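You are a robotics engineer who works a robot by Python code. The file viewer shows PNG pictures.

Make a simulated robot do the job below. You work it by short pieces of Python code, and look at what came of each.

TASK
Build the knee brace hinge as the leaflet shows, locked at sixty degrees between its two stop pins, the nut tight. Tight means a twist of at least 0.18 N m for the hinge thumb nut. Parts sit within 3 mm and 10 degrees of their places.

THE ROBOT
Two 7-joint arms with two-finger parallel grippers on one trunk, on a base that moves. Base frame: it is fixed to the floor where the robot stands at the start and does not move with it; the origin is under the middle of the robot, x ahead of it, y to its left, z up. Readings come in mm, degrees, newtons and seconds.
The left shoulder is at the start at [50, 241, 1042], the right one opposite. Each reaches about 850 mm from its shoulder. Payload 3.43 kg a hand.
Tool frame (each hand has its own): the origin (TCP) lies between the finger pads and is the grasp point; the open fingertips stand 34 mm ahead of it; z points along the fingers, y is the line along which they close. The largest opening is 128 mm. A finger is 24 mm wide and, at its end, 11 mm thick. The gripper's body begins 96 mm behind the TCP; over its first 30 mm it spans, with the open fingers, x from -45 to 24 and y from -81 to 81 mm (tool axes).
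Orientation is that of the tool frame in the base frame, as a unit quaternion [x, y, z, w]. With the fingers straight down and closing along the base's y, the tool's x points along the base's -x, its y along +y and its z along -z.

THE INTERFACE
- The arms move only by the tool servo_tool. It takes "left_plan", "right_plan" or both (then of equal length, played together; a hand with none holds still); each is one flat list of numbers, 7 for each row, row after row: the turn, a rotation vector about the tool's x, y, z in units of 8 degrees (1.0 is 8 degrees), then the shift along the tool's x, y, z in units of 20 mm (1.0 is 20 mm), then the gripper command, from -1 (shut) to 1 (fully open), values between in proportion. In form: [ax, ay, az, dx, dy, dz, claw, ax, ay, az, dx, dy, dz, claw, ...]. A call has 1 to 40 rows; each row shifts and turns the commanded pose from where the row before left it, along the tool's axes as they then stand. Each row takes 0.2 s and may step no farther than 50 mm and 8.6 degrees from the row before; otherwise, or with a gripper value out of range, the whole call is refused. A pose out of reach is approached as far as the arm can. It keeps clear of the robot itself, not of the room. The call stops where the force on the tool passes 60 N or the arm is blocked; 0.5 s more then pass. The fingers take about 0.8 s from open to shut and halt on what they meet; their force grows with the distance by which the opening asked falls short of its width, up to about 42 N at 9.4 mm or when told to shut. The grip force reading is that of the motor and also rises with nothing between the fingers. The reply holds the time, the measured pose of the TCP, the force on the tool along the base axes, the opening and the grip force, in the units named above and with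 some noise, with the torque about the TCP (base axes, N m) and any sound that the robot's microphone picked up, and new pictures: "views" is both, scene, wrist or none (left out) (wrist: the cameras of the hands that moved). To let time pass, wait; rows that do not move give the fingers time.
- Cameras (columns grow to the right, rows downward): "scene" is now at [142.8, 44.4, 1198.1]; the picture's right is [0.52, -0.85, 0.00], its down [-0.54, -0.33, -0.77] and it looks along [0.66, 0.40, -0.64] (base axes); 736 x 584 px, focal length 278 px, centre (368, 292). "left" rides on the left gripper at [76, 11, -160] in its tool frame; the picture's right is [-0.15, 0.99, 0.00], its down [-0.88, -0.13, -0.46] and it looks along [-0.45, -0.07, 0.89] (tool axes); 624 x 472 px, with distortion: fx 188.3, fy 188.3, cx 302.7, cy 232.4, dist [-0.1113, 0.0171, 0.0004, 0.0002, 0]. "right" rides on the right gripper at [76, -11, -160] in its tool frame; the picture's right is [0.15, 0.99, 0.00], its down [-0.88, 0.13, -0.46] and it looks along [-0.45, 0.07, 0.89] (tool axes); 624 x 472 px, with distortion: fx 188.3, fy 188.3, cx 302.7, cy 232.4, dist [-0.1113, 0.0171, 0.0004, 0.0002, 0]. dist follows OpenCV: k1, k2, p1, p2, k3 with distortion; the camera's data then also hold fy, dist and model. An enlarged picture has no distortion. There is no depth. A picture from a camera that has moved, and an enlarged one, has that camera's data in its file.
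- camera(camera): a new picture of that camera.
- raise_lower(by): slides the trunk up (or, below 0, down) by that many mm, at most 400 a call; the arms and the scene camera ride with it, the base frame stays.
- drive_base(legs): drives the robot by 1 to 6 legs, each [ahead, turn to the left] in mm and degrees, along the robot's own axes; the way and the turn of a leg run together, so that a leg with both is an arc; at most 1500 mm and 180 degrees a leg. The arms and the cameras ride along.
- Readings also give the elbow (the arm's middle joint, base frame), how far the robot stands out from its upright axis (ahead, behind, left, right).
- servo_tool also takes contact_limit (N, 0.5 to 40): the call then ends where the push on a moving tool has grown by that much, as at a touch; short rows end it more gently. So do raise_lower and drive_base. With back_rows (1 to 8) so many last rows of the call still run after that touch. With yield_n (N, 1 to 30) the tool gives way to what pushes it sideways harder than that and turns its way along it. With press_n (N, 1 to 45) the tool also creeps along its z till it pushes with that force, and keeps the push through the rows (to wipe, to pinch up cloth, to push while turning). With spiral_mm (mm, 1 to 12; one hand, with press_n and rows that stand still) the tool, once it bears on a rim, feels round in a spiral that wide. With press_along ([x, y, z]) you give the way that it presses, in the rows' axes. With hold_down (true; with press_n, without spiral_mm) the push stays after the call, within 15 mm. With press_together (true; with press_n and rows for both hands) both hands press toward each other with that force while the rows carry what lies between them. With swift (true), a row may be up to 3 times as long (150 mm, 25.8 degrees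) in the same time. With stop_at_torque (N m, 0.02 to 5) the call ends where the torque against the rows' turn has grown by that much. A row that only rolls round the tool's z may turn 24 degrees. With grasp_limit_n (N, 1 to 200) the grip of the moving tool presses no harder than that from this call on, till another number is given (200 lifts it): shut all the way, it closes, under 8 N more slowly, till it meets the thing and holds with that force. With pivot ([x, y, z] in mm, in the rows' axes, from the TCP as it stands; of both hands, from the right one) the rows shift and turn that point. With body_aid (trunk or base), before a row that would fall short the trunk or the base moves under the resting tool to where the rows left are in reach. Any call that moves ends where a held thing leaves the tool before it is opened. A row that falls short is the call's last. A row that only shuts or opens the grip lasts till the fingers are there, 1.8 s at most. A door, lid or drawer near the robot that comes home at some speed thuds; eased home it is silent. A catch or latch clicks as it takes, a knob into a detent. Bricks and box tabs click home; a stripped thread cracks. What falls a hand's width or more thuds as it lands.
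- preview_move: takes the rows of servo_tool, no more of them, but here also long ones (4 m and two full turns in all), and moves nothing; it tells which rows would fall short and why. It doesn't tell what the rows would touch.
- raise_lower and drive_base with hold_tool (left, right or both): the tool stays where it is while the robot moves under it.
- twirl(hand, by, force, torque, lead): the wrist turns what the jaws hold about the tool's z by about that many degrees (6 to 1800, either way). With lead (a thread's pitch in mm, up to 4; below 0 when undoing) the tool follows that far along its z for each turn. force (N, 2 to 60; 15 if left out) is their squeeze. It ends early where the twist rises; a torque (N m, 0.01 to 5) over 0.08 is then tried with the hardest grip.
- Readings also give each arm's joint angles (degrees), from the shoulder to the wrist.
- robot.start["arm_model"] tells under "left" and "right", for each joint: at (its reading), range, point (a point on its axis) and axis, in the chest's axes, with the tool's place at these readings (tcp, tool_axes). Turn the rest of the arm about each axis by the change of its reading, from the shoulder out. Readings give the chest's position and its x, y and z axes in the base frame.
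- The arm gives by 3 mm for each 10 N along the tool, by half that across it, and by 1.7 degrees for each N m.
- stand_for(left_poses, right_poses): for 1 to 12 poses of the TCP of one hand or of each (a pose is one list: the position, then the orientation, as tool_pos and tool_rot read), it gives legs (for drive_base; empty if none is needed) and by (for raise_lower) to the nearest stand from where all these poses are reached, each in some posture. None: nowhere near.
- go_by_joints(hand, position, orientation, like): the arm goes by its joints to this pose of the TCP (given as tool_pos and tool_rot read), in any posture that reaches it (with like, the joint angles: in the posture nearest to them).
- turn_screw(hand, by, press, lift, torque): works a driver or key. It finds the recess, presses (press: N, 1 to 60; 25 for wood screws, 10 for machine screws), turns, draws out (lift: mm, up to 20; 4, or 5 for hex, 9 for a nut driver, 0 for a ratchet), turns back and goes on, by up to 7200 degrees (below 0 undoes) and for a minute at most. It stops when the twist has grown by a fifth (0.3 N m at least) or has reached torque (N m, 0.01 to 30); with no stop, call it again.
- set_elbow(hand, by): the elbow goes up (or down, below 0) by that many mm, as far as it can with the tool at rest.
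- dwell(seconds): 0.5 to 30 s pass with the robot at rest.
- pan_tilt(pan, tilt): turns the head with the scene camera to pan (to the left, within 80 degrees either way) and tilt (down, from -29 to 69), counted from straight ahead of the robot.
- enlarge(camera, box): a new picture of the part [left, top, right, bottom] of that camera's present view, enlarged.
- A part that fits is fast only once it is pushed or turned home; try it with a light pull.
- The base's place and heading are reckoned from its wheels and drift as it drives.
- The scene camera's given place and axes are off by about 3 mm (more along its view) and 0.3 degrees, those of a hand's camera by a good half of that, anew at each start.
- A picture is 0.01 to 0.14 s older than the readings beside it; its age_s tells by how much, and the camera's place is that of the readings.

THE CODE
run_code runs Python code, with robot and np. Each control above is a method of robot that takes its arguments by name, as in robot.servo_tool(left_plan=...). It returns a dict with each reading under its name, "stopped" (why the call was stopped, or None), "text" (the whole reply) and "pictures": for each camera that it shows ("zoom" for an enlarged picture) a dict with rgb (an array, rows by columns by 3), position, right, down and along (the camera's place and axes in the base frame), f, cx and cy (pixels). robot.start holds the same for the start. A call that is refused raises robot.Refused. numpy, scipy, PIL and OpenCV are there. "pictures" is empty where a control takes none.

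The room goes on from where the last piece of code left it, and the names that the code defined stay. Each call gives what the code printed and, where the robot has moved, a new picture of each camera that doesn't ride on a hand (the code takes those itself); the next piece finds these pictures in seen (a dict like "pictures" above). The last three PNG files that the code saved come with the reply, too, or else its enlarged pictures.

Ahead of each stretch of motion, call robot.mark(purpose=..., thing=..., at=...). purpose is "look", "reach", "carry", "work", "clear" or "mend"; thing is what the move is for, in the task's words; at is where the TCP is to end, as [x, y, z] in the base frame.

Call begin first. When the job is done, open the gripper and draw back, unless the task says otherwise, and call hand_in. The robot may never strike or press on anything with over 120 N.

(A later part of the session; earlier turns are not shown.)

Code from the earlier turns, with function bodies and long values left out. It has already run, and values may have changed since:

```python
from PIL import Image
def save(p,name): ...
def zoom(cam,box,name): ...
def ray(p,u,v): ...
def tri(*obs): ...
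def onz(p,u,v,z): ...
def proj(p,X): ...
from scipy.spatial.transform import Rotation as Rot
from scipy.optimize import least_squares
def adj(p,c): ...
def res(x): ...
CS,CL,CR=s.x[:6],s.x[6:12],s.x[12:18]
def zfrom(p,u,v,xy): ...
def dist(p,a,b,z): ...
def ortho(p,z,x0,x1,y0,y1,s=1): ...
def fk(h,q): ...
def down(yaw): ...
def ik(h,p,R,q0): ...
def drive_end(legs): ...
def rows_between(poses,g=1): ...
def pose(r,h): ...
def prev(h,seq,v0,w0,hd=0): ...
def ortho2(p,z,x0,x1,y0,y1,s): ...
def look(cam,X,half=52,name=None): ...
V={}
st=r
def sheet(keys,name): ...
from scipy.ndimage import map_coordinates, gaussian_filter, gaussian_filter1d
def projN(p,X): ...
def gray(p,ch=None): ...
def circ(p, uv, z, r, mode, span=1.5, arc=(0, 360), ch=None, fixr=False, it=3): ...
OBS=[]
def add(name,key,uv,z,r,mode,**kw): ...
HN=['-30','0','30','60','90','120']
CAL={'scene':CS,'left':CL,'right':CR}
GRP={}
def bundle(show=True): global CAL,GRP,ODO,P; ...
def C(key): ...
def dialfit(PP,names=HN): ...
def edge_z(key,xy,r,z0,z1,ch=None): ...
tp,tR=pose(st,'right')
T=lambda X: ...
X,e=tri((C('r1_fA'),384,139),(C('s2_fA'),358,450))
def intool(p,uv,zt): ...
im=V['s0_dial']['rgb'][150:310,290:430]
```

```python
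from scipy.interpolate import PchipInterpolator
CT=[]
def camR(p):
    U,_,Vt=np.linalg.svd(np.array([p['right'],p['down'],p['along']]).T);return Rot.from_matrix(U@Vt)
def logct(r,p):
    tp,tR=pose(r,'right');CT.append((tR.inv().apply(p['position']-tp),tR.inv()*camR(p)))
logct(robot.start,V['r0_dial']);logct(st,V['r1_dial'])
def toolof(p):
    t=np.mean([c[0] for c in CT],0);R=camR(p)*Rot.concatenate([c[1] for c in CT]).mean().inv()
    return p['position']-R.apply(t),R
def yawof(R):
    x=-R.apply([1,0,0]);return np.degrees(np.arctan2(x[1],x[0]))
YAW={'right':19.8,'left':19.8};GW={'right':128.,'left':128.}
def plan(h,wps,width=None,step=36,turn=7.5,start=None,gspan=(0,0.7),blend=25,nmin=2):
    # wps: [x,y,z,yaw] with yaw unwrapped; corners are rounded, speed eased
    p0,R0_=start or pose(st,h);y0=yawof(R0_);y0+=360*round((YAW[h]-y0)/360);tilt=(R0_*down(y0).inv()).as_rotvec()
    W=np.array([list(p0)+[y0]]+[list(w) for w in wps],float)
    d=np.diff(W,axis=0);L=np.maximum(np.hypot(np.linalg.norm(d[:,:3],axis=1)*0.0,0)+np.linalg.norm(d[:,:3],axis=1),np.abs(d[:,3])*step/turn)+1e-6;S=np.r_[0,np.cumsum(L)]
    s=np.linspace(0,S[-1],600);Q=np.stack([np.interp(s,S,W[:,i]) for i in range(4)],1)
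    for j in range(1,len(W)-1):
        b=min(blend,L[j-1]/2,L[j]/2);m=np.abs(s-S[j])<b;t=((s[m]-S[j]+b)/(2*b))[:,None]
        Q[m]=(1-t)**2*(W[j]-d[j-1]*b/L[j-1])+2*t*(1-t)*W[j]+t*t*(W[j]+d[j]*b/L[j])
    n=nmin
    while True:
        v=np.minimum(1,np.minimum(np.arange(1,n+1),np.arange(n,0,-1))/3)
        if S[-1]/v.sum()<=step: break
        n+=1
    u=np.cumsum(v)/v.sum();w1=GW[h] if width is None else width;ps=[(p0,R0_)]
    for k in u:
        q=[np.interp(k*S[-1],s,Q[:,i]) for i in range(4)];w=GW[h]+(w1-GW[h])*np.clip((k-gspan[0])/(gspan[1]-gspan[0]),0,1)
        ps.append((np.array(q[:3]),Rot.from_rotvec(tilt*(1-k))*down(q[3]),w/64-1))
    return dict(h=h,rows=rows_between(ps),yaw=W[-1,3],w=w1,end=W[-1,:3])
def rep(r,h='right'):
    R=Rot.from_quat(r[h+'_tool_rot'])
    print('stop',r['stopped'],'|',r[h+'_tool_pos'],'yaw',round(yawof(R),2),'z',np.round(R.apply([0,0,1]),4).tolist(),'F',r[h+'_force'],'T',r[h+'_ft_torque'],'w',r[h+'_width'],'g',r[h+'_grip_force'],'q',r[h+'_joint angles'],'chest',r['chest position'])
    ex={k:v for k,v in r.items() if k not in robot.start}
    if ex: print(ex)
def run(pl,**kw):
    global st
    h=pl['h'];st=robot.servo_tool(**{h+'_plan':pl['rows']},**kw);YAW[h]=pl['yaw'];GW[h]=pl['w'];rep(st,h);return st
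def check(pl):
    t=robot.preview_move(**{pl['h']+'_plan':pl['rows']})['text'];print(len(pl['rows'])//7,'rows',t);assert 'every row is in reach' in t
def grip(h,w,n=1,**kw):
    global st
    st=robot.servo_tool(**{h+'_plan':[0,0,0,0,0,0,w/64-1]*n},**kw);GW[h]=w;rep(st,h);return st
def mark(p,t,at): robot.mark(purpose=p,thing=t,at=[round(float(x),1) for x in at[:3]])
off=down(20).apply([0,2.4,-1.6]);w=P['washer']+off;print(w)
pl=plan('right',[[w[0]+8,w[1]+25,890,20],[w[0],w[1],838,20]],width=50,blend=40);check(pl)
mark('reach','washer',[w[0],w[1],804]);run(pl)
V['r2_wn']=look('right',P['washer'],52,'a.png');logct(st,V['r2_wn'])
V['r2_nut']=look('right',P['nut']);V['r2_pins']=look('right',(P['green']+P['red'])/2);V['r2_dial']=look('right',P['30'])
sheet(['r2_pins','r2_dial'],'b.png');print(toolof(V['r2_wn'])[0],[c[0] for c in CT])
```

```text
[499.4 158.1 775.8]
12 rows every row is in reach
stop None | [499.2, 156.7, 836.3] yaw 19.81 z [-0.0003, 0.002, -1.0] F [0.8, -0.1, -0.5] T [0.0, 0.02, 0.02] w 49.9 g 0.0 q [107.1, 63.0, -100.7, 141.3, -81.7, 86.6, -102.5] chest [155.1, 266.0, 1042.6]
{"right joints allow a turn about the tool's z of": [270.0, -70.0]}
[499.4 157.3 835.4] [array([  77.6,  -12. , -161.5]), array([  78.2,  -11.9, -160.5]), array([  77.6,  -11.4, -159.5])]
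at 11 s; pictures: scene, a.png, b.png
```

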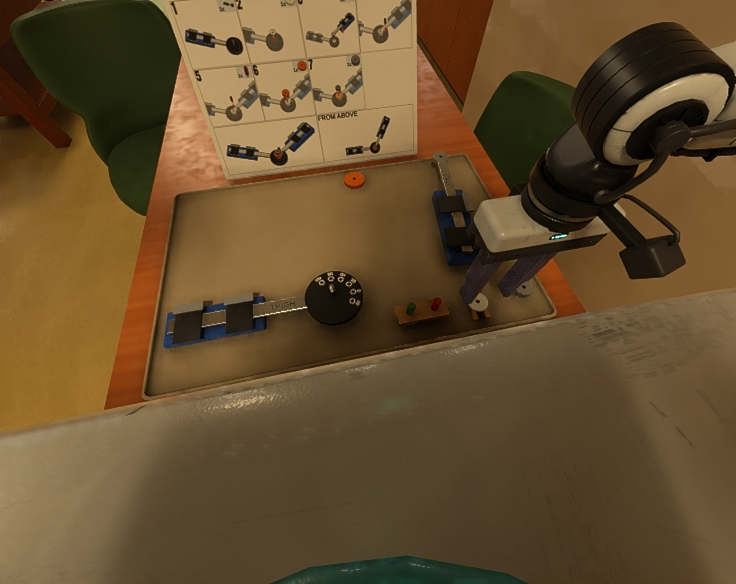

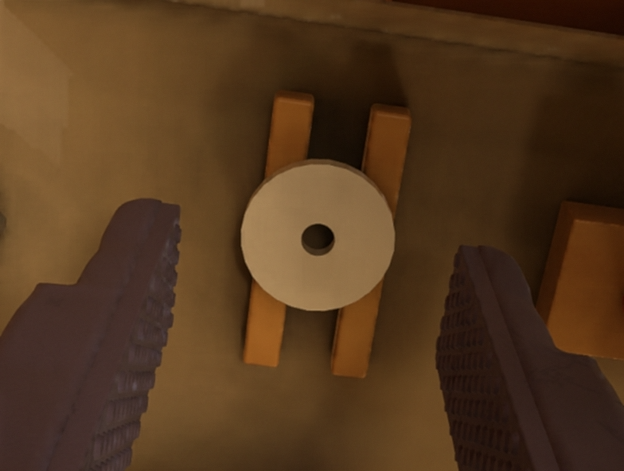

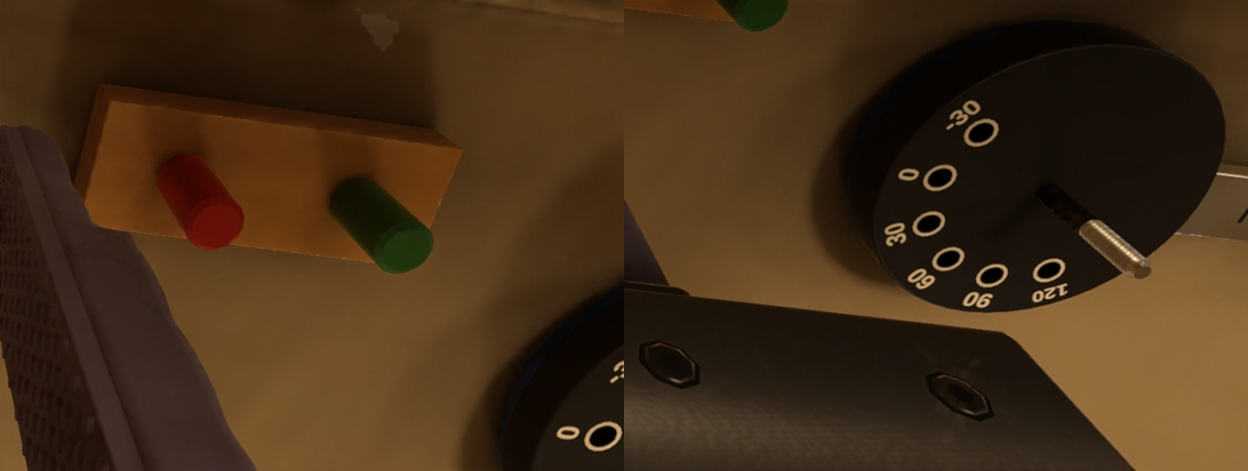

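```python
for k in ['r2_wn','r2_nut','r2_pins','r2_dial']: print(V[k]['position'].tolist(),V[k]['along'].tolist())
rr=robot.camera(camera='right');print(rr.keys(),rr['pictures']['right']['position'].tolist(),rr['pictures']['right']['along'].tolist())
def auto(n,key,r,mode,**kw): add(n,key,projN(C(key),P[n]),P[n][2],r,mode,**kw)
add('washer','r2_wn',(318,239),774.2,3.4,1)
for n,uv in zip(HN,[(357,132),(316,177),(305,224),(324,258),(368,275),(425,270)]): add(n,'r2_dial',uv,782.6,3.85,0)
auto('nut','r2_nut',3.25,1,span=2)
OBS+=[('top','r2_dial',np.array([517.5,271.]),1.0),('red','r2_pins',np.array([217.5,225.5]),1.0),('green','r2_pins',np.array([405,250.]),1.0)]
FING=[('r1_fA',(384,139),[1,-1]),('r1_fA',(385,254),[-1,-1]),('r1_fB',(205,114),[1,1]),('r1_fB',(171,218),[-1,1])]
def bundle(show=True):
    global CAL,GRP,P,ODO
    names=sorted({o[0] for o in OBS if sum(q[0]==o[0] for q in OBS)>1});groups=sorted({o[1].split('_')[0] for o in OBS});keys=sorted({o[1] for o in OBS})
    X0=np.array([tri(*[(adj(V[o[1]],CAL[V[o[1]]['cam']]),*o[2]) for o in OBS if o[0]==n])[0] for n in names])
    ng=len(groups);ft,fR=toolof(V['r1_fA']);fR=fR.as_matrix()
    def un(x): return dict(zip(['scene','left','right'],x[:18].reshape(3,6))),x[18:23],dict(zip(groups,x[23:23+6*ng].reshape(-1,6))),dict(zip(names,x[23+6*ng:].reshape(-1,3)))
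    def res(x):
        C,od,G,X=un(x);cams={k:adj(V[k],C[V[k]['cam']]+G[k.split('_')[0]]) for k in keys};r=[]
        Rz=Rot.from_euler('z',od[2],degrees=True).as_matrix()
        for o in OBS:
            if o[0] not in X: continue
            Q=X[o[0]]
            if o[1][1:3]=='0_': Q=Rz@Q+[od[0],od[1],0]
            r+=list((projN(cams[o[1]],Q)-o[2])/(o[3] if len(o)>3 else 0.25))
        fc={k:adj(V[k],C['right']) for k in ('r1_fA','r1_fB')}
        for k,uv,sg in FING: r+=list((projN(fc[k],ft+fR@[sg[0]*(11.6+od[3]),sg[1]*(64.8+od[4]),34])-uv)/2.5)
        r+=list(C['scene']/[3,3,5,.3,.3,.3])+list(C['left']/[2,2,3,.2,.2,.2])+list(C['right']/[2,2,3,.2,.2,.2])+list(od/[10,10,1,.5,.6])
        for g in groups: r+=list(G[g]/[.3,.3,.3,.04,.04,.04])
        zs=np.array([X[n][2] for n in HN]);r+=list((zs-zs.mean())/0.05)
        return np.array(r)
    s=least_squares(res,np.r_[CAL['scene'],CAL['left'],CAL['right'],np.zeros(5+6*ng),X0.ravel()],loss='soft_l1',f_scale=2,max_nfev=25)
    CAL,ODO,GRP,P=un(s.x)
    print('cost',s.cost,len(s.fun)-len(s.x),'odo',ODO)
    if show:
        for d in (CAL,GRP,P):
            for k,v in d.items(): print(k,np.round(v,2).tolist())
bundle();print(dialfit(P))
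```

```text
[430.1, 119.4, 995.8] [0.4022, 0.2198, -0.8888]
[430.1, 119.4, 995.8] [0.4022, 0.2198, -0.8888]
[430.1, 119.4, 995.8] [0.4022, 0.2198, -0.8888]
[430.1, 119.4, 995.8] [0.4022, 0.2198, -0.8888]
dict_keys(['stopped', 'text', 'taken', 'pictures']) [430.1, 119.4, 995.8] [0.4022, 0.2198, -0.8888]
washer r2_wn [317.5 239.5] 3.55 0.0
-30 r2_dial [356.8 132.4] 3.86 0.03
0 r2_dial [315.5 177.5] 3.87 0.03
30 r2_dial [304.4 223.5] 3.87 0.03
60 r2_dial [323.8 258.7] 3.85 0.03
90 r2_dial [367.5 275.2] 3.86 0.03
120 r2_dial [424.6 270. ] 3.86 0.03
nut r2_nut [330.8 244.5] 3.32 0.0
cost 29.651491600014268 137 odo [-0.1  2.2  0.1 -0.  -0.2]
scene [-3.46, -0.47, -2.93, 0.01, -0.35, -0.4]
left [-0.1, 0.75, 2.18, -0.01, 0.28, -0.04]
right [1.4, 1.1, 4.1, 0.04, 0.02, 0.1]
l0 [-0.13, -0.06, -0.03, 0.01, -0.0, 0.01]
l1 [0.13, 0.07, 0.05, -0.02, 0.01, -0.01]
r0 [0.14, -0.2, 0.08, 0.03, 0.01, 0.01]
r1 [-0.08, -0.03, 0.06, -0.0, 0.0, -0.04]
r2 [-0.25, 0.11, -0.11, -0.02, -0.02, 0.03]
s0 [0.13, -0.25, 0.07, 0.01, -0.0, -0.0]
s2 [-0.16, 0.24, -0.08, -0.01, -0.0, -0.0]
-30 [468.18, 354.32, 782.67]
0 [484.2, 355.74, 782.66]
120 [493.47, 408.8, 782.68]
30 [497.35, 364.98, 782.66]
60 [504.15, 379.58, 782.67]
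90 [502.73, 395.62, 782.68]
be1 [580.67, 186.04, 793.61]
be2 [584.03, 169.84, 793.72]
cap [753.26, 400.0, 771.64]
eye [817.2, 228.22, 794.49]
green [464.38, 264.12, 801.1]
nut [535.63, 84.3, 777.11]
red [477.71, 226.59, 801.27]
top [473.26, 384.76, 815.2]
washer [499.98, 158.07, 774.29]
([473.52, 384.94, 31.09], np.float64(-69.92), np.float64(0.01))
at 11 s; pictures: none, as the robot has not moved
```

```python
def est(key): return toolof(adj(V[key],GRP.get(key.split('_')[0],np.zeros(6))))
e=est('r2_wn');print(e[0],yawof(e[1]))
w=P['washer']
pl=plan('right',[[w[0],w[1],802.7,20]],width=42,start=e,step=25);run(pl)
V['r3_wn']=look('right',P['washer'],52,'a.png');logct(st,V['r3_wn'])
p=C('r3_wn');print(est('r3_wn')[0],circ(p,projN(p,w),w[2],3.5,1,span=2),CT[-1][0])
```

```text
[499.6 157.  835.6] 19.81475757092352
stop None | [500.6, 157.5, 802.8] yaw 20.15 z [-0.0003, 0.002, -1.0] F [0.4, 0.1, 1.0] T [0.0, -0.01, -0.03] w 42.1 g 0.0 q [102.1, 62.5, -103.8, 141.4, -88.9, 83.7, -102.1] chest [155.1, 266.0, 1042.6]
{"right joints allow a turn about the tool's z of": [270.0, -70.0]}
[500.7 158.5 803.1] (array([309. , 241.6]), np.float64(3.507231493521981), 0.0017310098766247783, array([500.8, 159.1, 774.3])) [  77.2  -10.1 -160.9]
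at 13 s; pictures: scene, a.png
```

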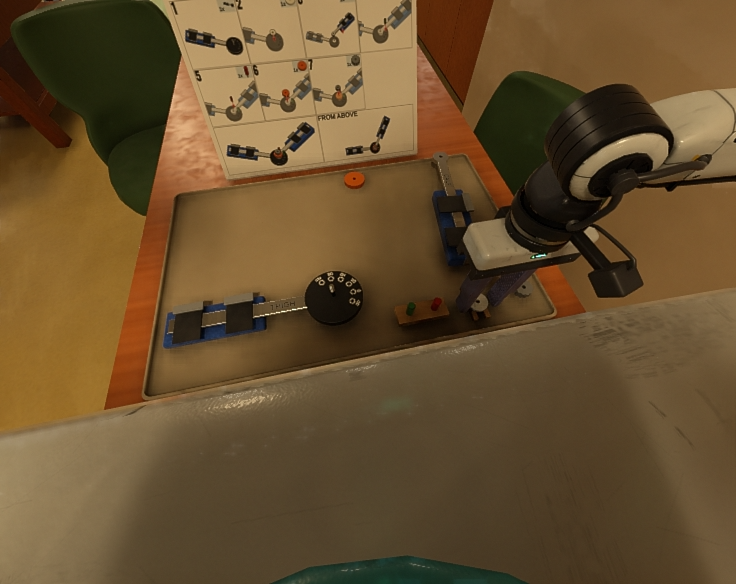

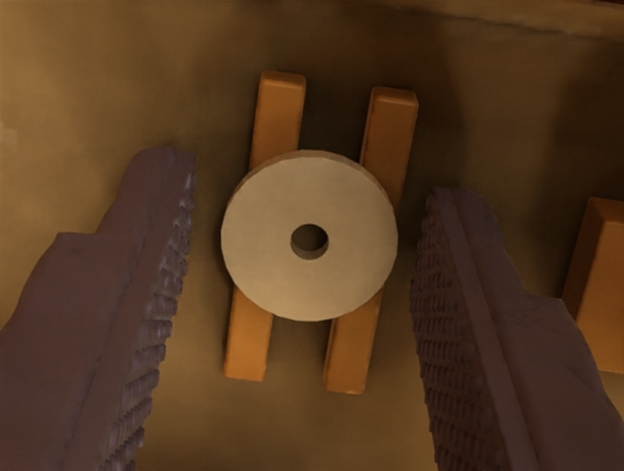

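```python
grip('right',0,grasp_limit_n=14)
V['r4_wn']=look('right',P['washer'],52,'a.png');logct(st,V['r4_wn'])
p=C('r4_wn');e=est('r4_wn');q=circ(p,projN(p,w),w[2],3.5,1,span=2);print(e[0],q,e[1].inv().apply(q[3]-e[0]),CT[-1][0])
print(circ(p,q[0],w[2],16,-1,arc=[(-20,60),(160,240)]))
```

```text
stop None | [500.6, 158.0, 802.7] yaw 20.15 z [0.0013, 0.0043, -1.0] F [0.3, 0.7, -0.5] T [0.01, -0.02, -0.01] w 31.5 g 11.3 q [102.1, 62.5, -103.7, 141.4, -88.9, 83.6, -102.1] chest [155.1, 266.0, 1042.6]
{'left_mean force': [0.11, -0.2, 0.1], 'right_mean force': [-0.26, 0.44, -0.16], "right joints allow a turn about the tool's z of": [270.0, -70.0]}
[500.7 158.7 803. ] (array([310.6, 240.8]), np.float64(3.5317660873931116), 0.057149036889287075, array([501. , 158.8, 774.3])) [-0.3 -0.1 28.7] [  76.9  -10.1 -161.1]
(array([313.8, 238.3]), np.float64(16.665035111994364), 0.0887553828383787, array([500.3, 159.1, 774.3]))
at 14 s; pictures: scene, a.png
```

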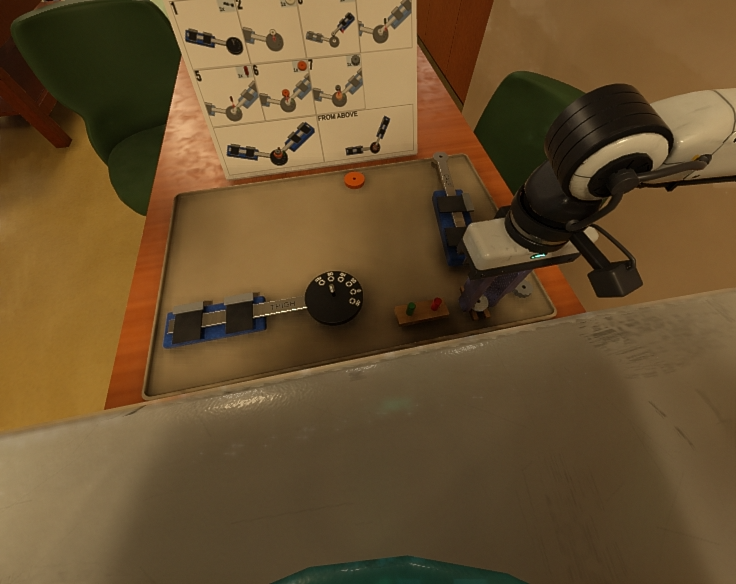

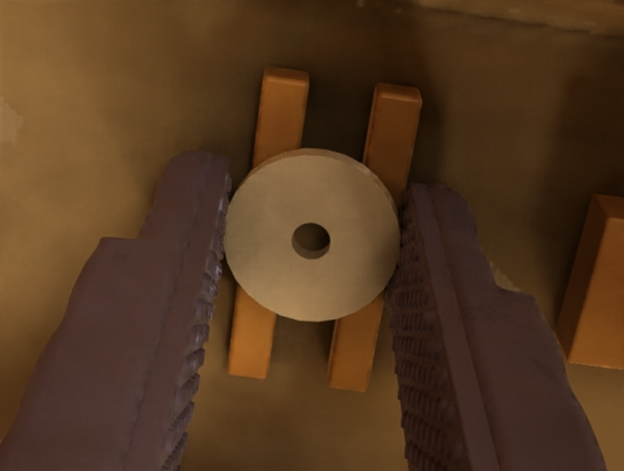

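```python
D=np.array([473.52,384.94]);ZD=782.67
mark('carry','washer',[D[0],D[1],818])
pl=plan('right',[[w[0],w[1],864,20],[D[0],D[1],864,20],[D[0],D[1],854,20]],blend=30);check(pl);run(pl)
V['r5_dial']=look('right',[D[0]+10,D[1]+3,805],52,'a.png');logct(st,V['r5_dial'])
V['l5_dial']=look('left',[D[0],D[1],805],40);V['s5_dial']=look('scene',[D[0],D[1],805],50);sheet(['l5_dial','s5_dial'],'b.png')
```

```text
11 rows every row is in reach
stop None | [472.7, 385.4, 853.4] yaw 20.15 z [0.0023, -0.0016, -1.0] F [-0.2, 0.3, -0.5] T [0.01, -0.01, 0.0] w 31.5 g 11.7 q [105.9, 13.3, -96.3, 109.9, -76.1, 82.7, -85.6] chest [155.1, 266.0, 1042.1]
{"right joints allow a turn about the tool's z of": [300.0, -80.0]}
at 17 s; pictures: scene, a.png, b.png
```

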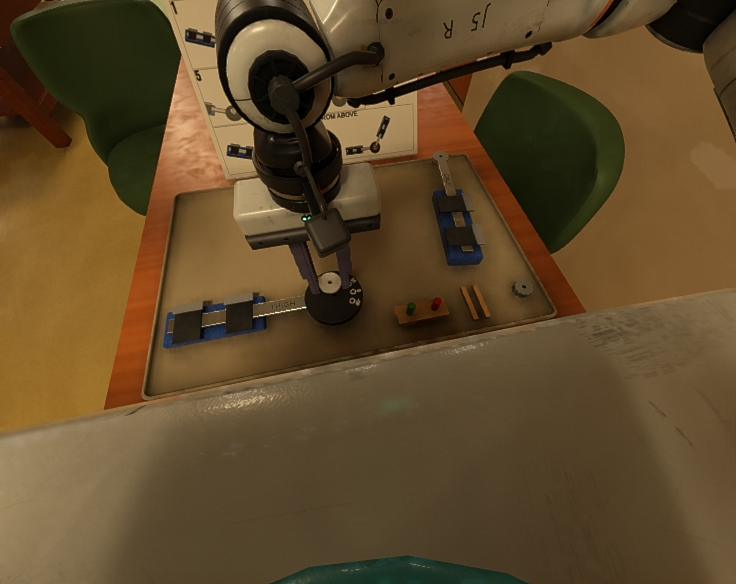

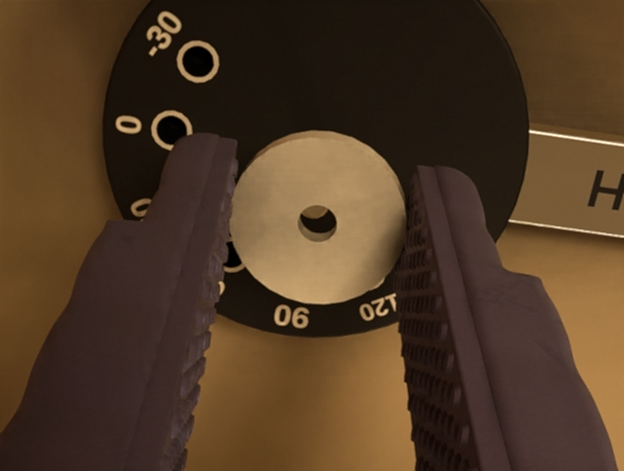

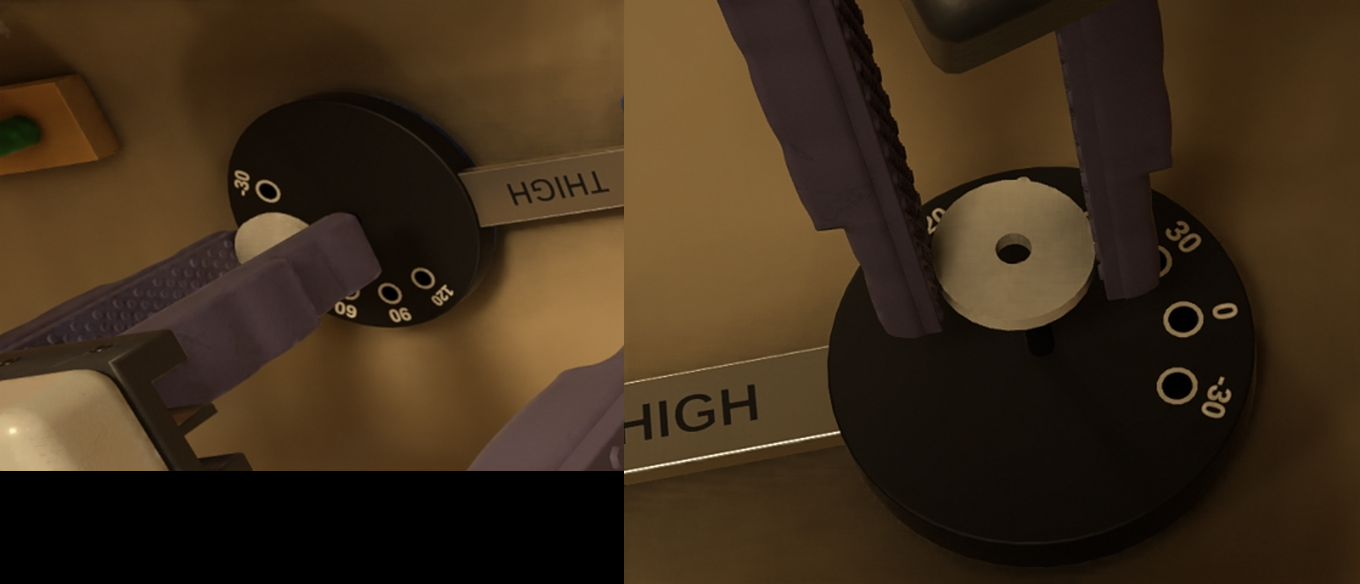

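```python
def reg(key,names,arcs={},quiet=False):
    p=C(key);ds=[]
    for n in names:
        best=None
        for dx in (-2,0,2):
            for dy in (-2,0,2):
                q,rr,e,c=circ(p,projN(p,P[n]+[dx,dy,0]),ZD,3.8,0,span=1.8,arc=arcs.get(n,(0,360)),fixr=True)
                if best is None or e<best[0]: best=(e,c)
        ds.append(P[n]-best[1])
        if not quiet: print('  ',key,n,np.round(ds[-1][:2],2).tolist(),round(best[0],2))
    p=dict(p);p['position']=p['position']+np.mean(ds,0)*[1,1,0];return p
pr=reg('r5_dial',['-30','0']);ps=reg('s5_dial',['-30','0']);pL=reg('l5_dial',['-30','90','120'])
for z in (823.7,824.7,825.7):
    a=circ(pr,(317,223),z,3.5,1);b=circ(ps,(389,248),z,3.45,1);c=circ(pL,projN(pL,[D[0],D[1],z]),z,16.1,-1,arc=(215,300),fixr=True)
    print(z,[(np.round(x[3][:2]-D,2).tolist(),round(x[1],2),round(x[2],2)) for x in (a,b,c)])
print('tip',onz(pr,316,207,815.2)[:2]-D)
```

```text
r5_dial -30 [-0.34, -0.05] 0.02
   r5_dial 0 [-0.25, -0.03] 0.02
   s5_dial -30 [-0.23, 0.15] 0.03
   s5_dial 0 [-0.25, 0.13] 0.03
   l5_dial -30 [0.28, 0.39] 0.02
   l5_dial 90 [0.36, 0.29] 0.03
   l5_dial 120 [0.32, 0.3] 0.03
823.7 [([-0.26, 0.63], np.float64(3.53), 0.06), ([0.21, 1.03], np.float64(3.53), 0.04), ([-0.54, -0.55], 16.1, 0.04)]
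824.7 [([-0.62, 0.44], np.float64(3.51), 0.06), ([-0.34, 0.78], np.float64(3.52), 0.06), ([-1.07, 0.16], 16.1, 0.05)]
825.7 [([-0.99, 0.27], np.float64(3.49), 0.05), ([-0.89, 0.54], np.float64(3.51), 0.03), ([-1.59, 0.87], 16.1, 0.04)]
tip [-0.   0.4]
at 17 s; pictures: none, as the robot has not moved
```

```python
def rel(h,ds,widths=None,dyaw=None,**kw):
    # ds: list of base-frame steps, one row each
    global st
    p,R=pose(st,h);ps=[(p,R)]
    for i,d in enumerate(ds):
        p=p+np.array(d,float)
        if dyaw is not None: R=Rot.from_euler('z',dyaw[i],degrees=True)*R;YAW[h]+=dyaw[i]
        if widths is not None: GW[h]=widths[i]
        ps.append((p,R,GW[h]/64-1))
    st=robot.servo_tool(**{h+'_plan':rows_between(ps)},**kw);rep(st,h);return st
rel('right',[[0.8,-0.45,-2],[0,0,-3],[0,0,-3],[0,0,-4],[0,0,-8],[0,0,-8],[0,0,-5],[0,0,-3]],contact_limit=5)
V['r6_dial']=look('right',[D[0]+5,D[1]+2,787],52,'a.png');logct(st,V['r6_dial'])
V['l6_dial']=look('left',[D[0],D[1],795],40);V['s6_dial']=look('scene',[D[0],D[1],795],50);sheet(['l6_dial','s6_dial'],'b.png')
```

```text
stop stopped in row 7 (right hand): the force on the tool changed by as much as was asked; the commanded pose now lies on the row's line, as far along as the tool got | [472.8, 384.8, 832.0] yaw 20.28 z [0.0023, -0.0016, -1.0] F [0.1, 0.8, 0.5] T [-0.01, 0.0, -0.02] w 31.5 g 11.1 q [103.7, 13.2, -98.3, 110.4, -79.1, 80.8, -84.9] chest [155.2, 266.0, 1042.1]
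{"right joints allow a turn about the tool's z of": [300.0, -80.0], 'stopped in row 7 (right hand)': "the force on the tool changed by as much as was asked; the commanded pose now lies on the row's line, as far along as the tool got"}
at 19 s; pictures: scene, a.png, b.png
```

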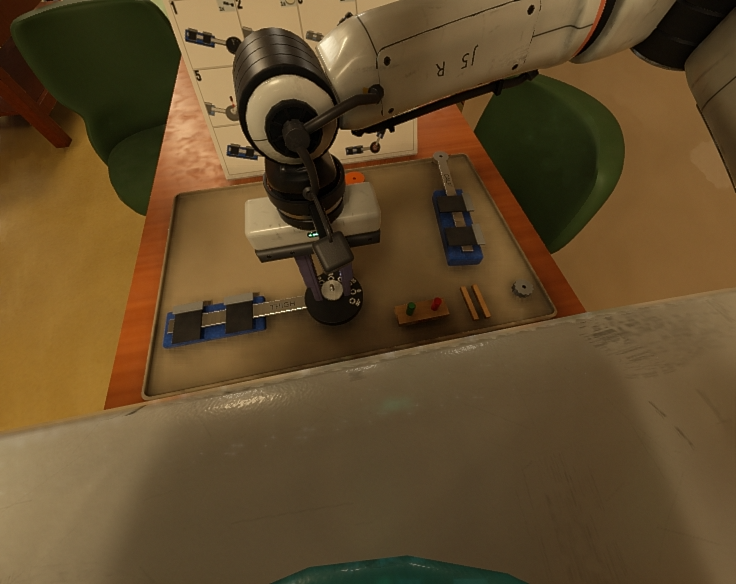

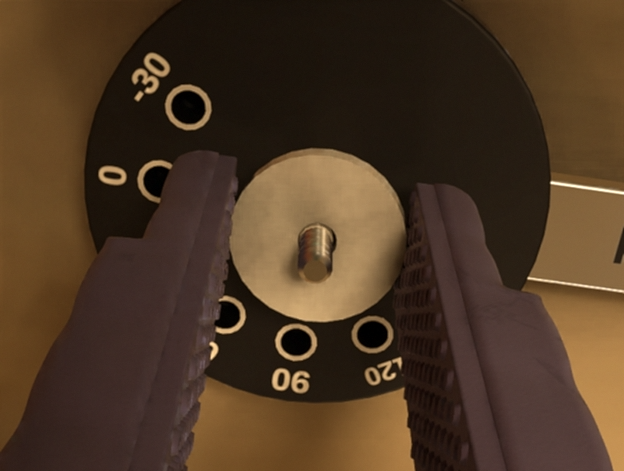

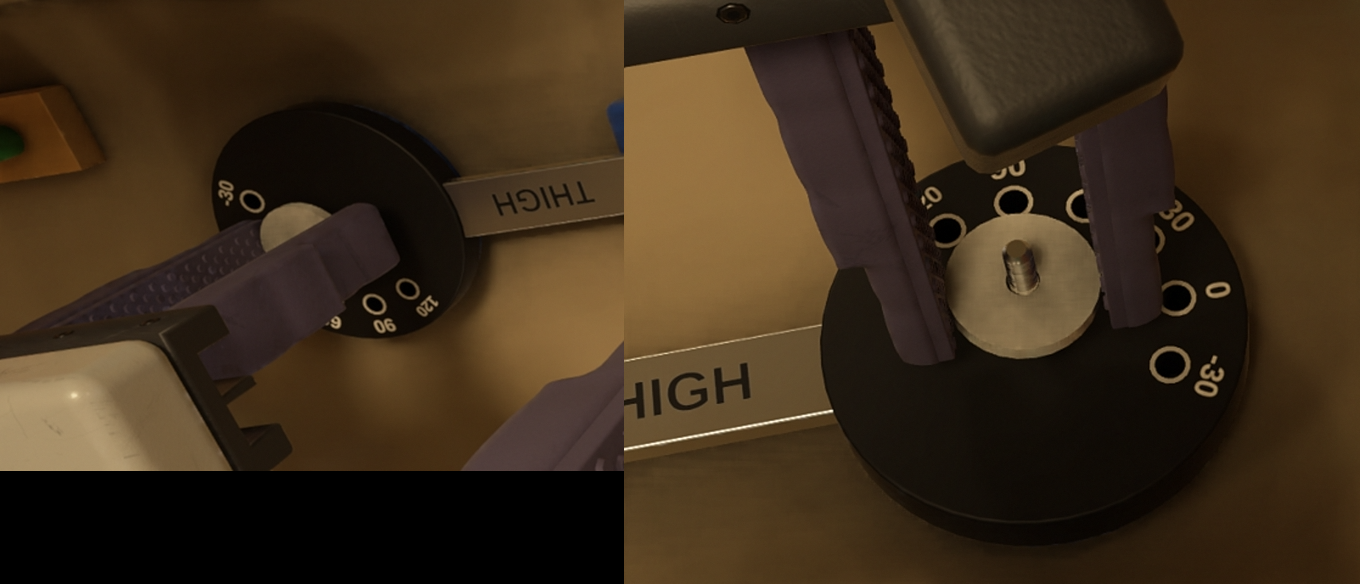

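```python
pr=reg('r6_dial',['-30','90','120']);ps=reg('s6_dial',['-30','90']);pL=reg('l6_dial',['-30','90','120'])
for k in ['s2_dial','s5_dial','s6_dial','l1_dial','l5_dial','l6_dial']: print(k,V[k]['position'],V[k]['along'].tolist())
for z in (802.5,803.5,804.5):
    a=circ(pr,(317,242),z,16.3,-1,arc=[(-40,80)],fixr=False);b=circ(ps,(399,281),z,16.2,-1,arc=[(-40,80)],fixr=False);c=circ(pL,projN(pL,[D[0],D[1],z]),z,16.1,-1,arc=(215,300),fixr=True)
    print(z,[(np.round(x[3][:2]-D,2).tolist(),round(x[1],2),round(x[2],2)) for x in (a,b,c)])
print('tip',onz(pr,315,269,815.2)[:2]-D,onz(ps,392,250,815.2)[:2]-D)
def crop(key,uv,hw,name,gain=1.3,s=8):
    im=V[key]['rgb'][int(uv[1])-hw:int(uv[1])+hw,int(uv[0])-hw:int(uv[0])+hw];im=np.array(Image.fromarray(np.clip(im*gain,0,255).astype('u1')).resize((2*hw*s,2*hw*s),Image.BICUBIC))
    if name: Image.fromarray(im).save(name)
    return im
sheet([crop('r6_dial',(317,250),40,None),crop('s6_dial',(396,268),40,None)],'a.png')
# washer hole in the camera frame from the earlier picture
p5=reg('r5_dial',['-30','0'],quiet=True);h5=circ(p5,(317,223),825.2,3.5,1)[3];hc=camR(p5).inv().apply(h5-p5['position'])
h6=pr['position']+camR(pr).apply(hc);print(h6,h6[:2]-D)
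```

```text
r6_dial -30 [-0.07, -0.81] 0.03
   r6_dial 90 [-0.15, -0.78] 0.03
   r6_dial 120 [-0.16, -0.81] 0.02
   s6_dial -30 [-0.12, 0.2] 0.03
   s6_dial 90 [-0.21, 0.2] 0.03
   l6_dial -30 [0.38, 0.49] 0.02
   l6_dial 90 [0.4, 0.47] 0.03
   l6_dial 120 [0.37, 0.5] 0.03
s2_dial [ 284.4  298.3 1168.4] [0.4652, 0.0637, -0.8829]
s5_dial [ 284.3  298.3 1168.2] [0.4652, 0.0636, -0.8829]
s6_dial [ 284.4  298.3 1168.2] [0.4651, 0.0636, -0.883]
l1_dial [ 249.6  658.  1231.3] [0.4453, 0.0899, -0.8909]
l5_dial [ 249.5  658.  1231.3] [0.4454, 0.09, -0.8909]
l6_dial [ 249.6  658.  1231.3] [0.4453, 0.0899, -0.8909]
802.5 [([-0.26, 0.59], np.float64(16.13), 0.03), ([-0.05, 0.69], np.float64(15.99), 0.08), ([-0.78, 0.13], 16.1, 0.07)]
803.5 [([-0.63, 0.41], np.float64(16.04), 0.03), ([-0.57, 0.45], np.float64(15.95), 0.07), ([-1.29, 0.8], 16.1, 0.09)]
804.5 [([-0.97, 0.22], np.float64(15.94), 0.03), ([-1.05, 0.23], np.float64(15.87), 0.07), ([-1.77, 1.47], 16.1, 0.08)]
tip [-0.1  0. ] [-0.1 -0.1]
[472.7 384.8 804.1] [-0.8 -0.1]
at 19 s; pictures: a.png
```

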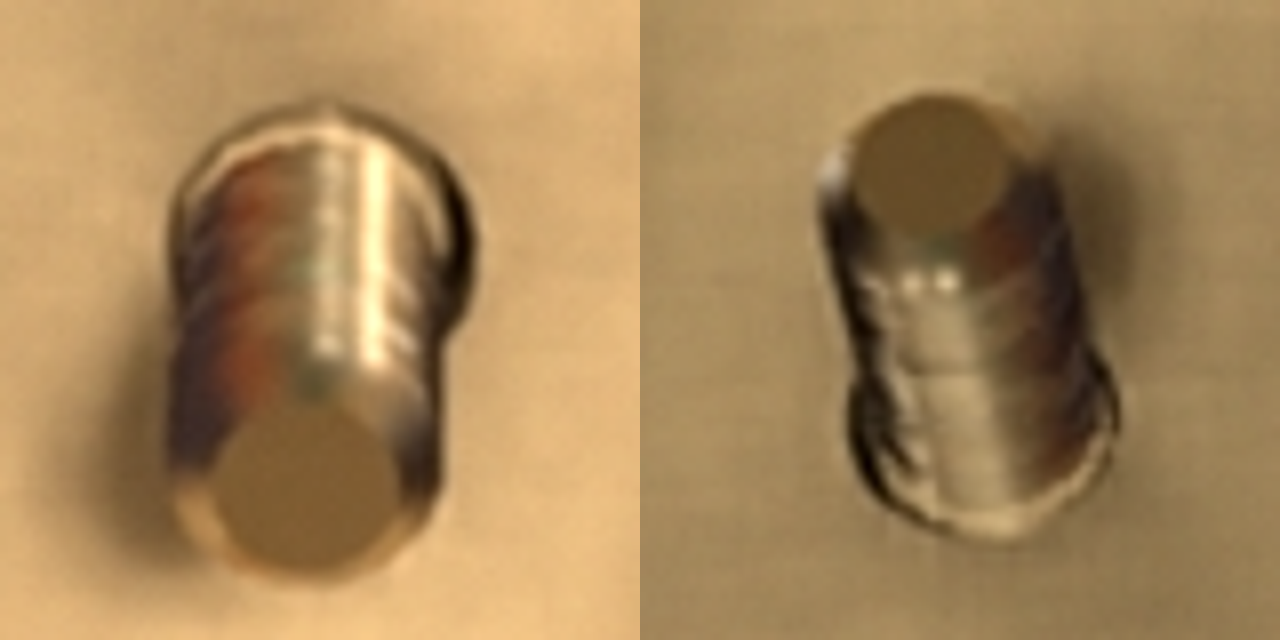

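```python
rel('right',[[0.6,-0.35,-0.5],[0.1,0,-2],[0.1,0,-4],[0.1,0,-5],[0,0,-3]],contact_limit=6)
V['r7_dial']=look('right',[D[0]+5,D[1]+2,787],52,'a.png');logct(st,V['r7_dial'])
V['l7_dial']=look('left',[D[0],D[1],795],40);V['s7_dial']=look('scene',[D[0],D[1],795],50);sheet(['l7_dial','s7_dial'],'b.png')
```

```text
stop stopped in row 5 (right hand): the force on the tool changed by as much as was asked; the commanded pose now lies on the row's line, as far along as the tool got | [474.8, 383.7, 819.4] yaw 20.15 z [0.0023, -0.0016, -1.0] F [1.0, -0.2, -0.3] T [-0.01, -0.03, 0.01] w 31.5 g 11.6 q [102.5, 13.1, -99.4, 110.5, -80.7, 79.9, -84.8] chest [155.1, 266.0, 1042.1]
{"right joints allow a turn about the tool's z of": [300.0, -80.0], 'stopped in row 5 (right hand)': "the force on the tool changed by as much as was asked; the commanded pose now lies on the row's line, as far along as the tool got"}
at 21 s; pictures: scene, a.png, b.png
```

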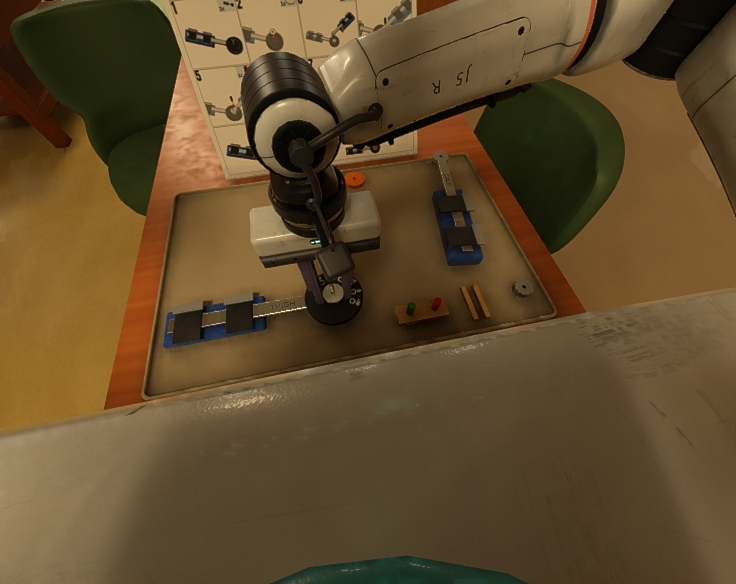

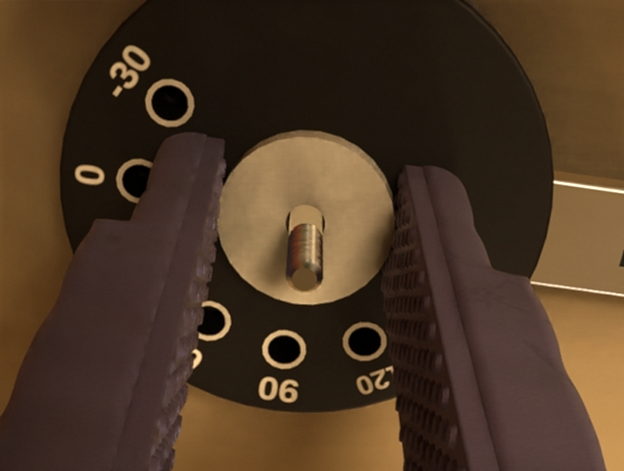

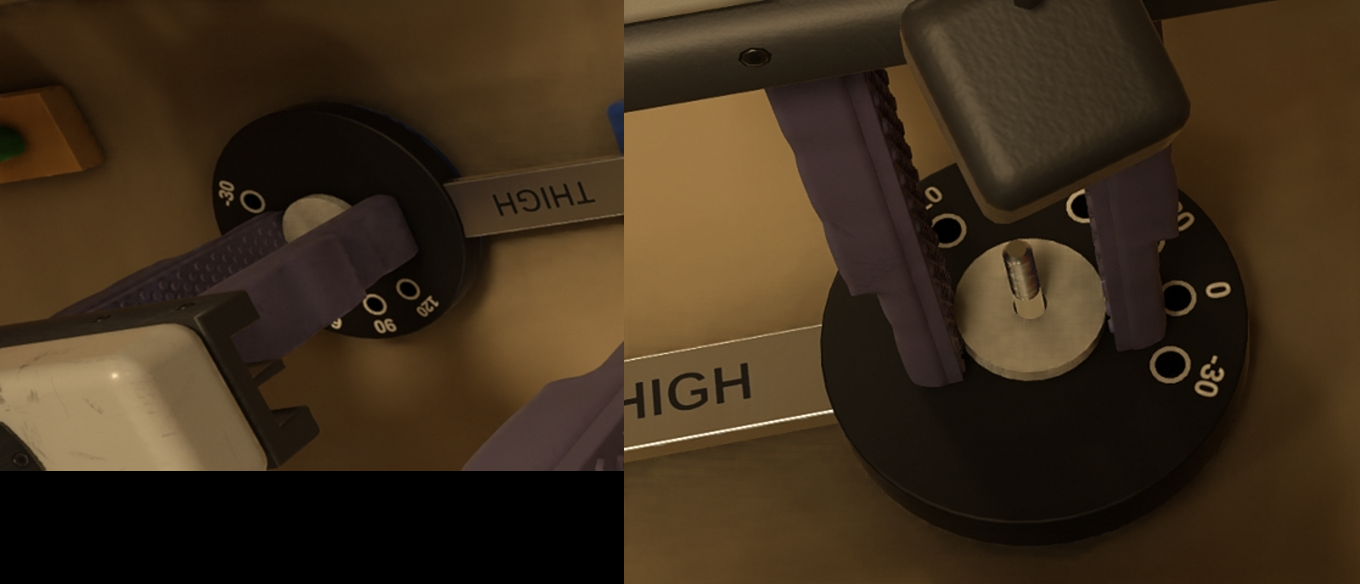

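```python
print(st['text'])
pr=reg('r7_dial',['-30','90','120']);ps=reg('s7_dial',['-30']);pL=reg('l7_dial',['-30','90','120'])
for z in (789,790,791,792):
    a=circ(pr,(305,222),z,16.1,-1,arc=[(-40,80)],fixr=False);b=circ(ps,(406,304),z,16.1,-1,arc=[(-40,80)],fixr=False);c=circ(pL,projN(pL,[D[0],D[1],z]),z,16.1,-1,arc=(250,320),fixr=True)
    print(z,[(np.round(x[3][:2]-D,2).tolist(),round(x[1],2),round(x[2],2)) for x in (a,b,c)])
print(tri((pr,406,165),(ps,339,380),(pL,360,199)))
print(est('r7_dial')[0],[np.round(c[0],1).tolist() for c in CT])
sheet([crop('l7_dial',(350,235),75,None,1.8,5),crop('s7_dial',(340,330),75,None,1.8,5)],'a.png')
```

```text
clock: 20.5
left_tool_pos: [323.6, 671.1, 1071.3]
left_tool_rot: [-0.172, 0.985, 0.0, -0.001]
left_force: [0.8, 1.5, -1.0]
left_ft_torque: [0.0, 0.02, 0.0]
left_width: 127.9
left_grip_force: 0.1
left_joint angles: [1.7, 124.2, 33.2, 112.4, -43.9, 103.1, -142.0]
left_elbow: [46.4, 748.8, 1226.1]
right_tool_pos: [474.8, 383.7, 819.4]
right_tool_rot: [-0.175, 0.985, -0.001, 0.001]
right_force: [1.0, -0.2, -0.3]
right_ft_torque: [-0.01, -0.03, 0.01]
right_width: 31.5
right_grip_force: 11.6
right_joint angles: [102.5, 13.1, -99.4, 110.5, -80.7, 79.9, -84.8]
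right_elbow: [582.8, 109.6, 1103.4]
right joints allow a turn about the tool's z of: [300.0, -80.0]
trunk travel left (down, up): [-214.0, 187.0]
robot x, y, heading: [153.7, 263.4, 19.9]
stands out: [407.0, 280.0, 566.0, 347.0]
chest position: [155.1, 266.0, 1042.1]
chest axes: [[0.9407, 0.3391, 0.0], [-0.3391, 0.9407, 0.0], [0.0, -0.0001, 1.0]]
head pan, tilt: [-12.0, 62.0]
stopped in row 5 (right hand): the force on the tool changed by as much as was asked; the commanded pose now lies on the row's line, as far along as the tool got
   r7_dial -30 [-1.05, -0.11] 0.03
   r7_dial 90 [-1.17, -0.28] 0.03
   r7_dial 120 [-1.15, -0.33] 0.03
   s7_dial -30 [-0.16, 0.21] 0.03
   l7_dial -30 [0.36, 0.48] 0.02
   l7_dial 90 [0.39, 0.47] 0.03
   l7_dial 120 [0.35, 0.48] 0.03
789 [([1.03, 0.88], np.float64(16.28), 0.03), ([1.55, 1.05], np.float64(16.0), 0.06), ([0.46, -0.52], 16.1, 0.08)]
790 [([0.66, 0.7], np.float64(16.21), 0.03), ([1.08, 0.84], np.float64(15.94), 0.06), ([0.02, 0.12], 16.1, 0.11)]
791 [([0.3, 0.51], np.float64(16.12), 0.03), ([0.56, 0.61], np.float64(15.91), 0.06), ([-0.01, 0.77], 16.1, 0.18)]
792 [([-0.07, 0.32], np.float64(16.04), 0.03), ([0.05, 0.39], np.float64(15.87), 0.06), ([3.38, 0.8], 16.1, 0.29)]
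(array([456.9, 396.4, 786.6]), array([0.1, 0.5, 0.5]))
[474.8 384.9 819.4] [[77.6, -12.0, -161.5], [78.2, -11.9, -160.5], [77.6, -11.4, -159.5], [77.2, -10.1, -160.9], [76.9, -10.1, -161.1], [76.4, -10.5, -159.7], [76.4, -9.8, -160.0], [76.4, -9.8, -160.6]]
at 21 s; pictures: a.png
```

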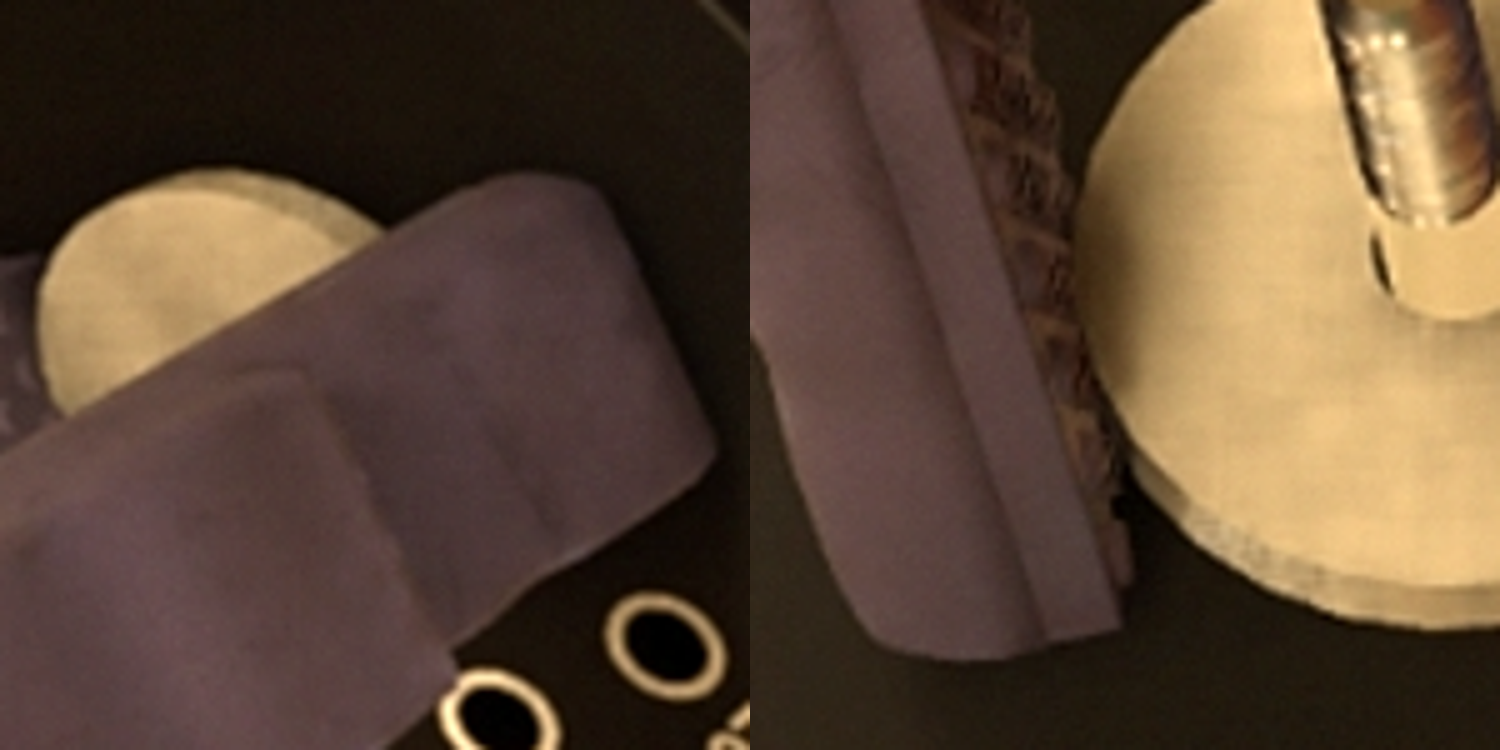

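```python
EYE=P['eye'].copy();ax=(P['be1']+P['be2'])/2-EYE;ax[2]=0;ax/=np.linalg.norm(ax);ycalf=np.degrees(np.arctan2(ax[1],ax[0]));print(ycalf)
nx=np.array([-ax[1],ax[0],0]);SC=lambda X:np.round([(X-EYE)@ax,(X-EYE)@nx,X[2]],1).tolist()
for a,b in [((270,167),(388,374)),((293,259),(391,297)),((316,353),(394,225)),((463,144),(252,348)),((498,249),(251,263))]:
    X,e_=tri((C('s2_calf'),*a),(C('r1_calf'),*b));print(SC(X),e_)
print('pad front',SC(onz(C('s2_eye'),370,431,786.5)),SC(onz(C('s2_eye'),490,425,786.5)))
G=EYE+ax*106
p0=pose(st,'right')[0]
mark('clear','washer',[p0[0],p0[1],860])
grip('right',42)
pl=plan('right',[[p0[0],p0[1],868,20],[G[0],G[1],868,ycalf],[G[0],G[1],843,ycalf]],width=78,gspan=(0.06,0.5),blend=22,turn=8.2);check(pl)
mark('reach','calf bar',[G[0],G[1],802]);run(pl)
V['r8_eye']=look('right',EYE+ax*20,52);logct(st,V['r8_eye']);V['r8_pad']=look('right',G,60)
V['s8_dial']=look('scene',[D[0],D[1],795],50);V['s8_eye']=look('scene',EYE+ax*50,61)
sheet(['r8_eye','r8_pad'],'a.png');sheet(['s8_dial','s8_eye'],'b.png')
```

```text
-167.9166370848847
[117.3, -31.2, 797.4] [0.5 0.5]
[158.5, -32.7, 800.7] [0.5 0.5]
[191.8, -31.5, 797.6] [0.4 0.4]
[115.2, 29.0, 801.1] [0. 0.]
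[156.3, 30.4, 798.2] [0.3 0.3]
pad front [89.6, -18.2, 786.5] [89.6, 21.0, 786.5]
stop None | [474.8, 383.7, 819.4] yaw 20.28 z [0.0023, -0.0016, -1.0] F [0.7, -0.2, 1.0] T [0.02, 0.0, 0.02] w 42.3 g 0.0 q [102.5, 13.1, -99.4, 110.5, -80.7, 79.8, -84.8] chest [155.1, 266.0, 1042.1]
{'left_mean force': [0.21, 0.27, -0.11], 'right_mean force': [0.09, 0.46, 0.16], "right joints allow a turn about the tool's z of": [300.0, -80.0]}
27 rows every row is in reach
stop None | [711.2, 205.2, 840.9] yaw -168.18 z [-0.0073, -0.0068, -1.0] F [-0.9, -0.5, 0.0] T [0.0, -0.01, 0.0] w 76.6 g 0.0 q [113.2, 41.5, -117.5, 90.8, -72.4, 79.2, 51.4] chest [155.2, 266.0, 1042.8]
{"right joints allow a turn about the tool's z of": [130.0, -220.0]}
at 27 s; pictures: scene, a.png, b.png
```

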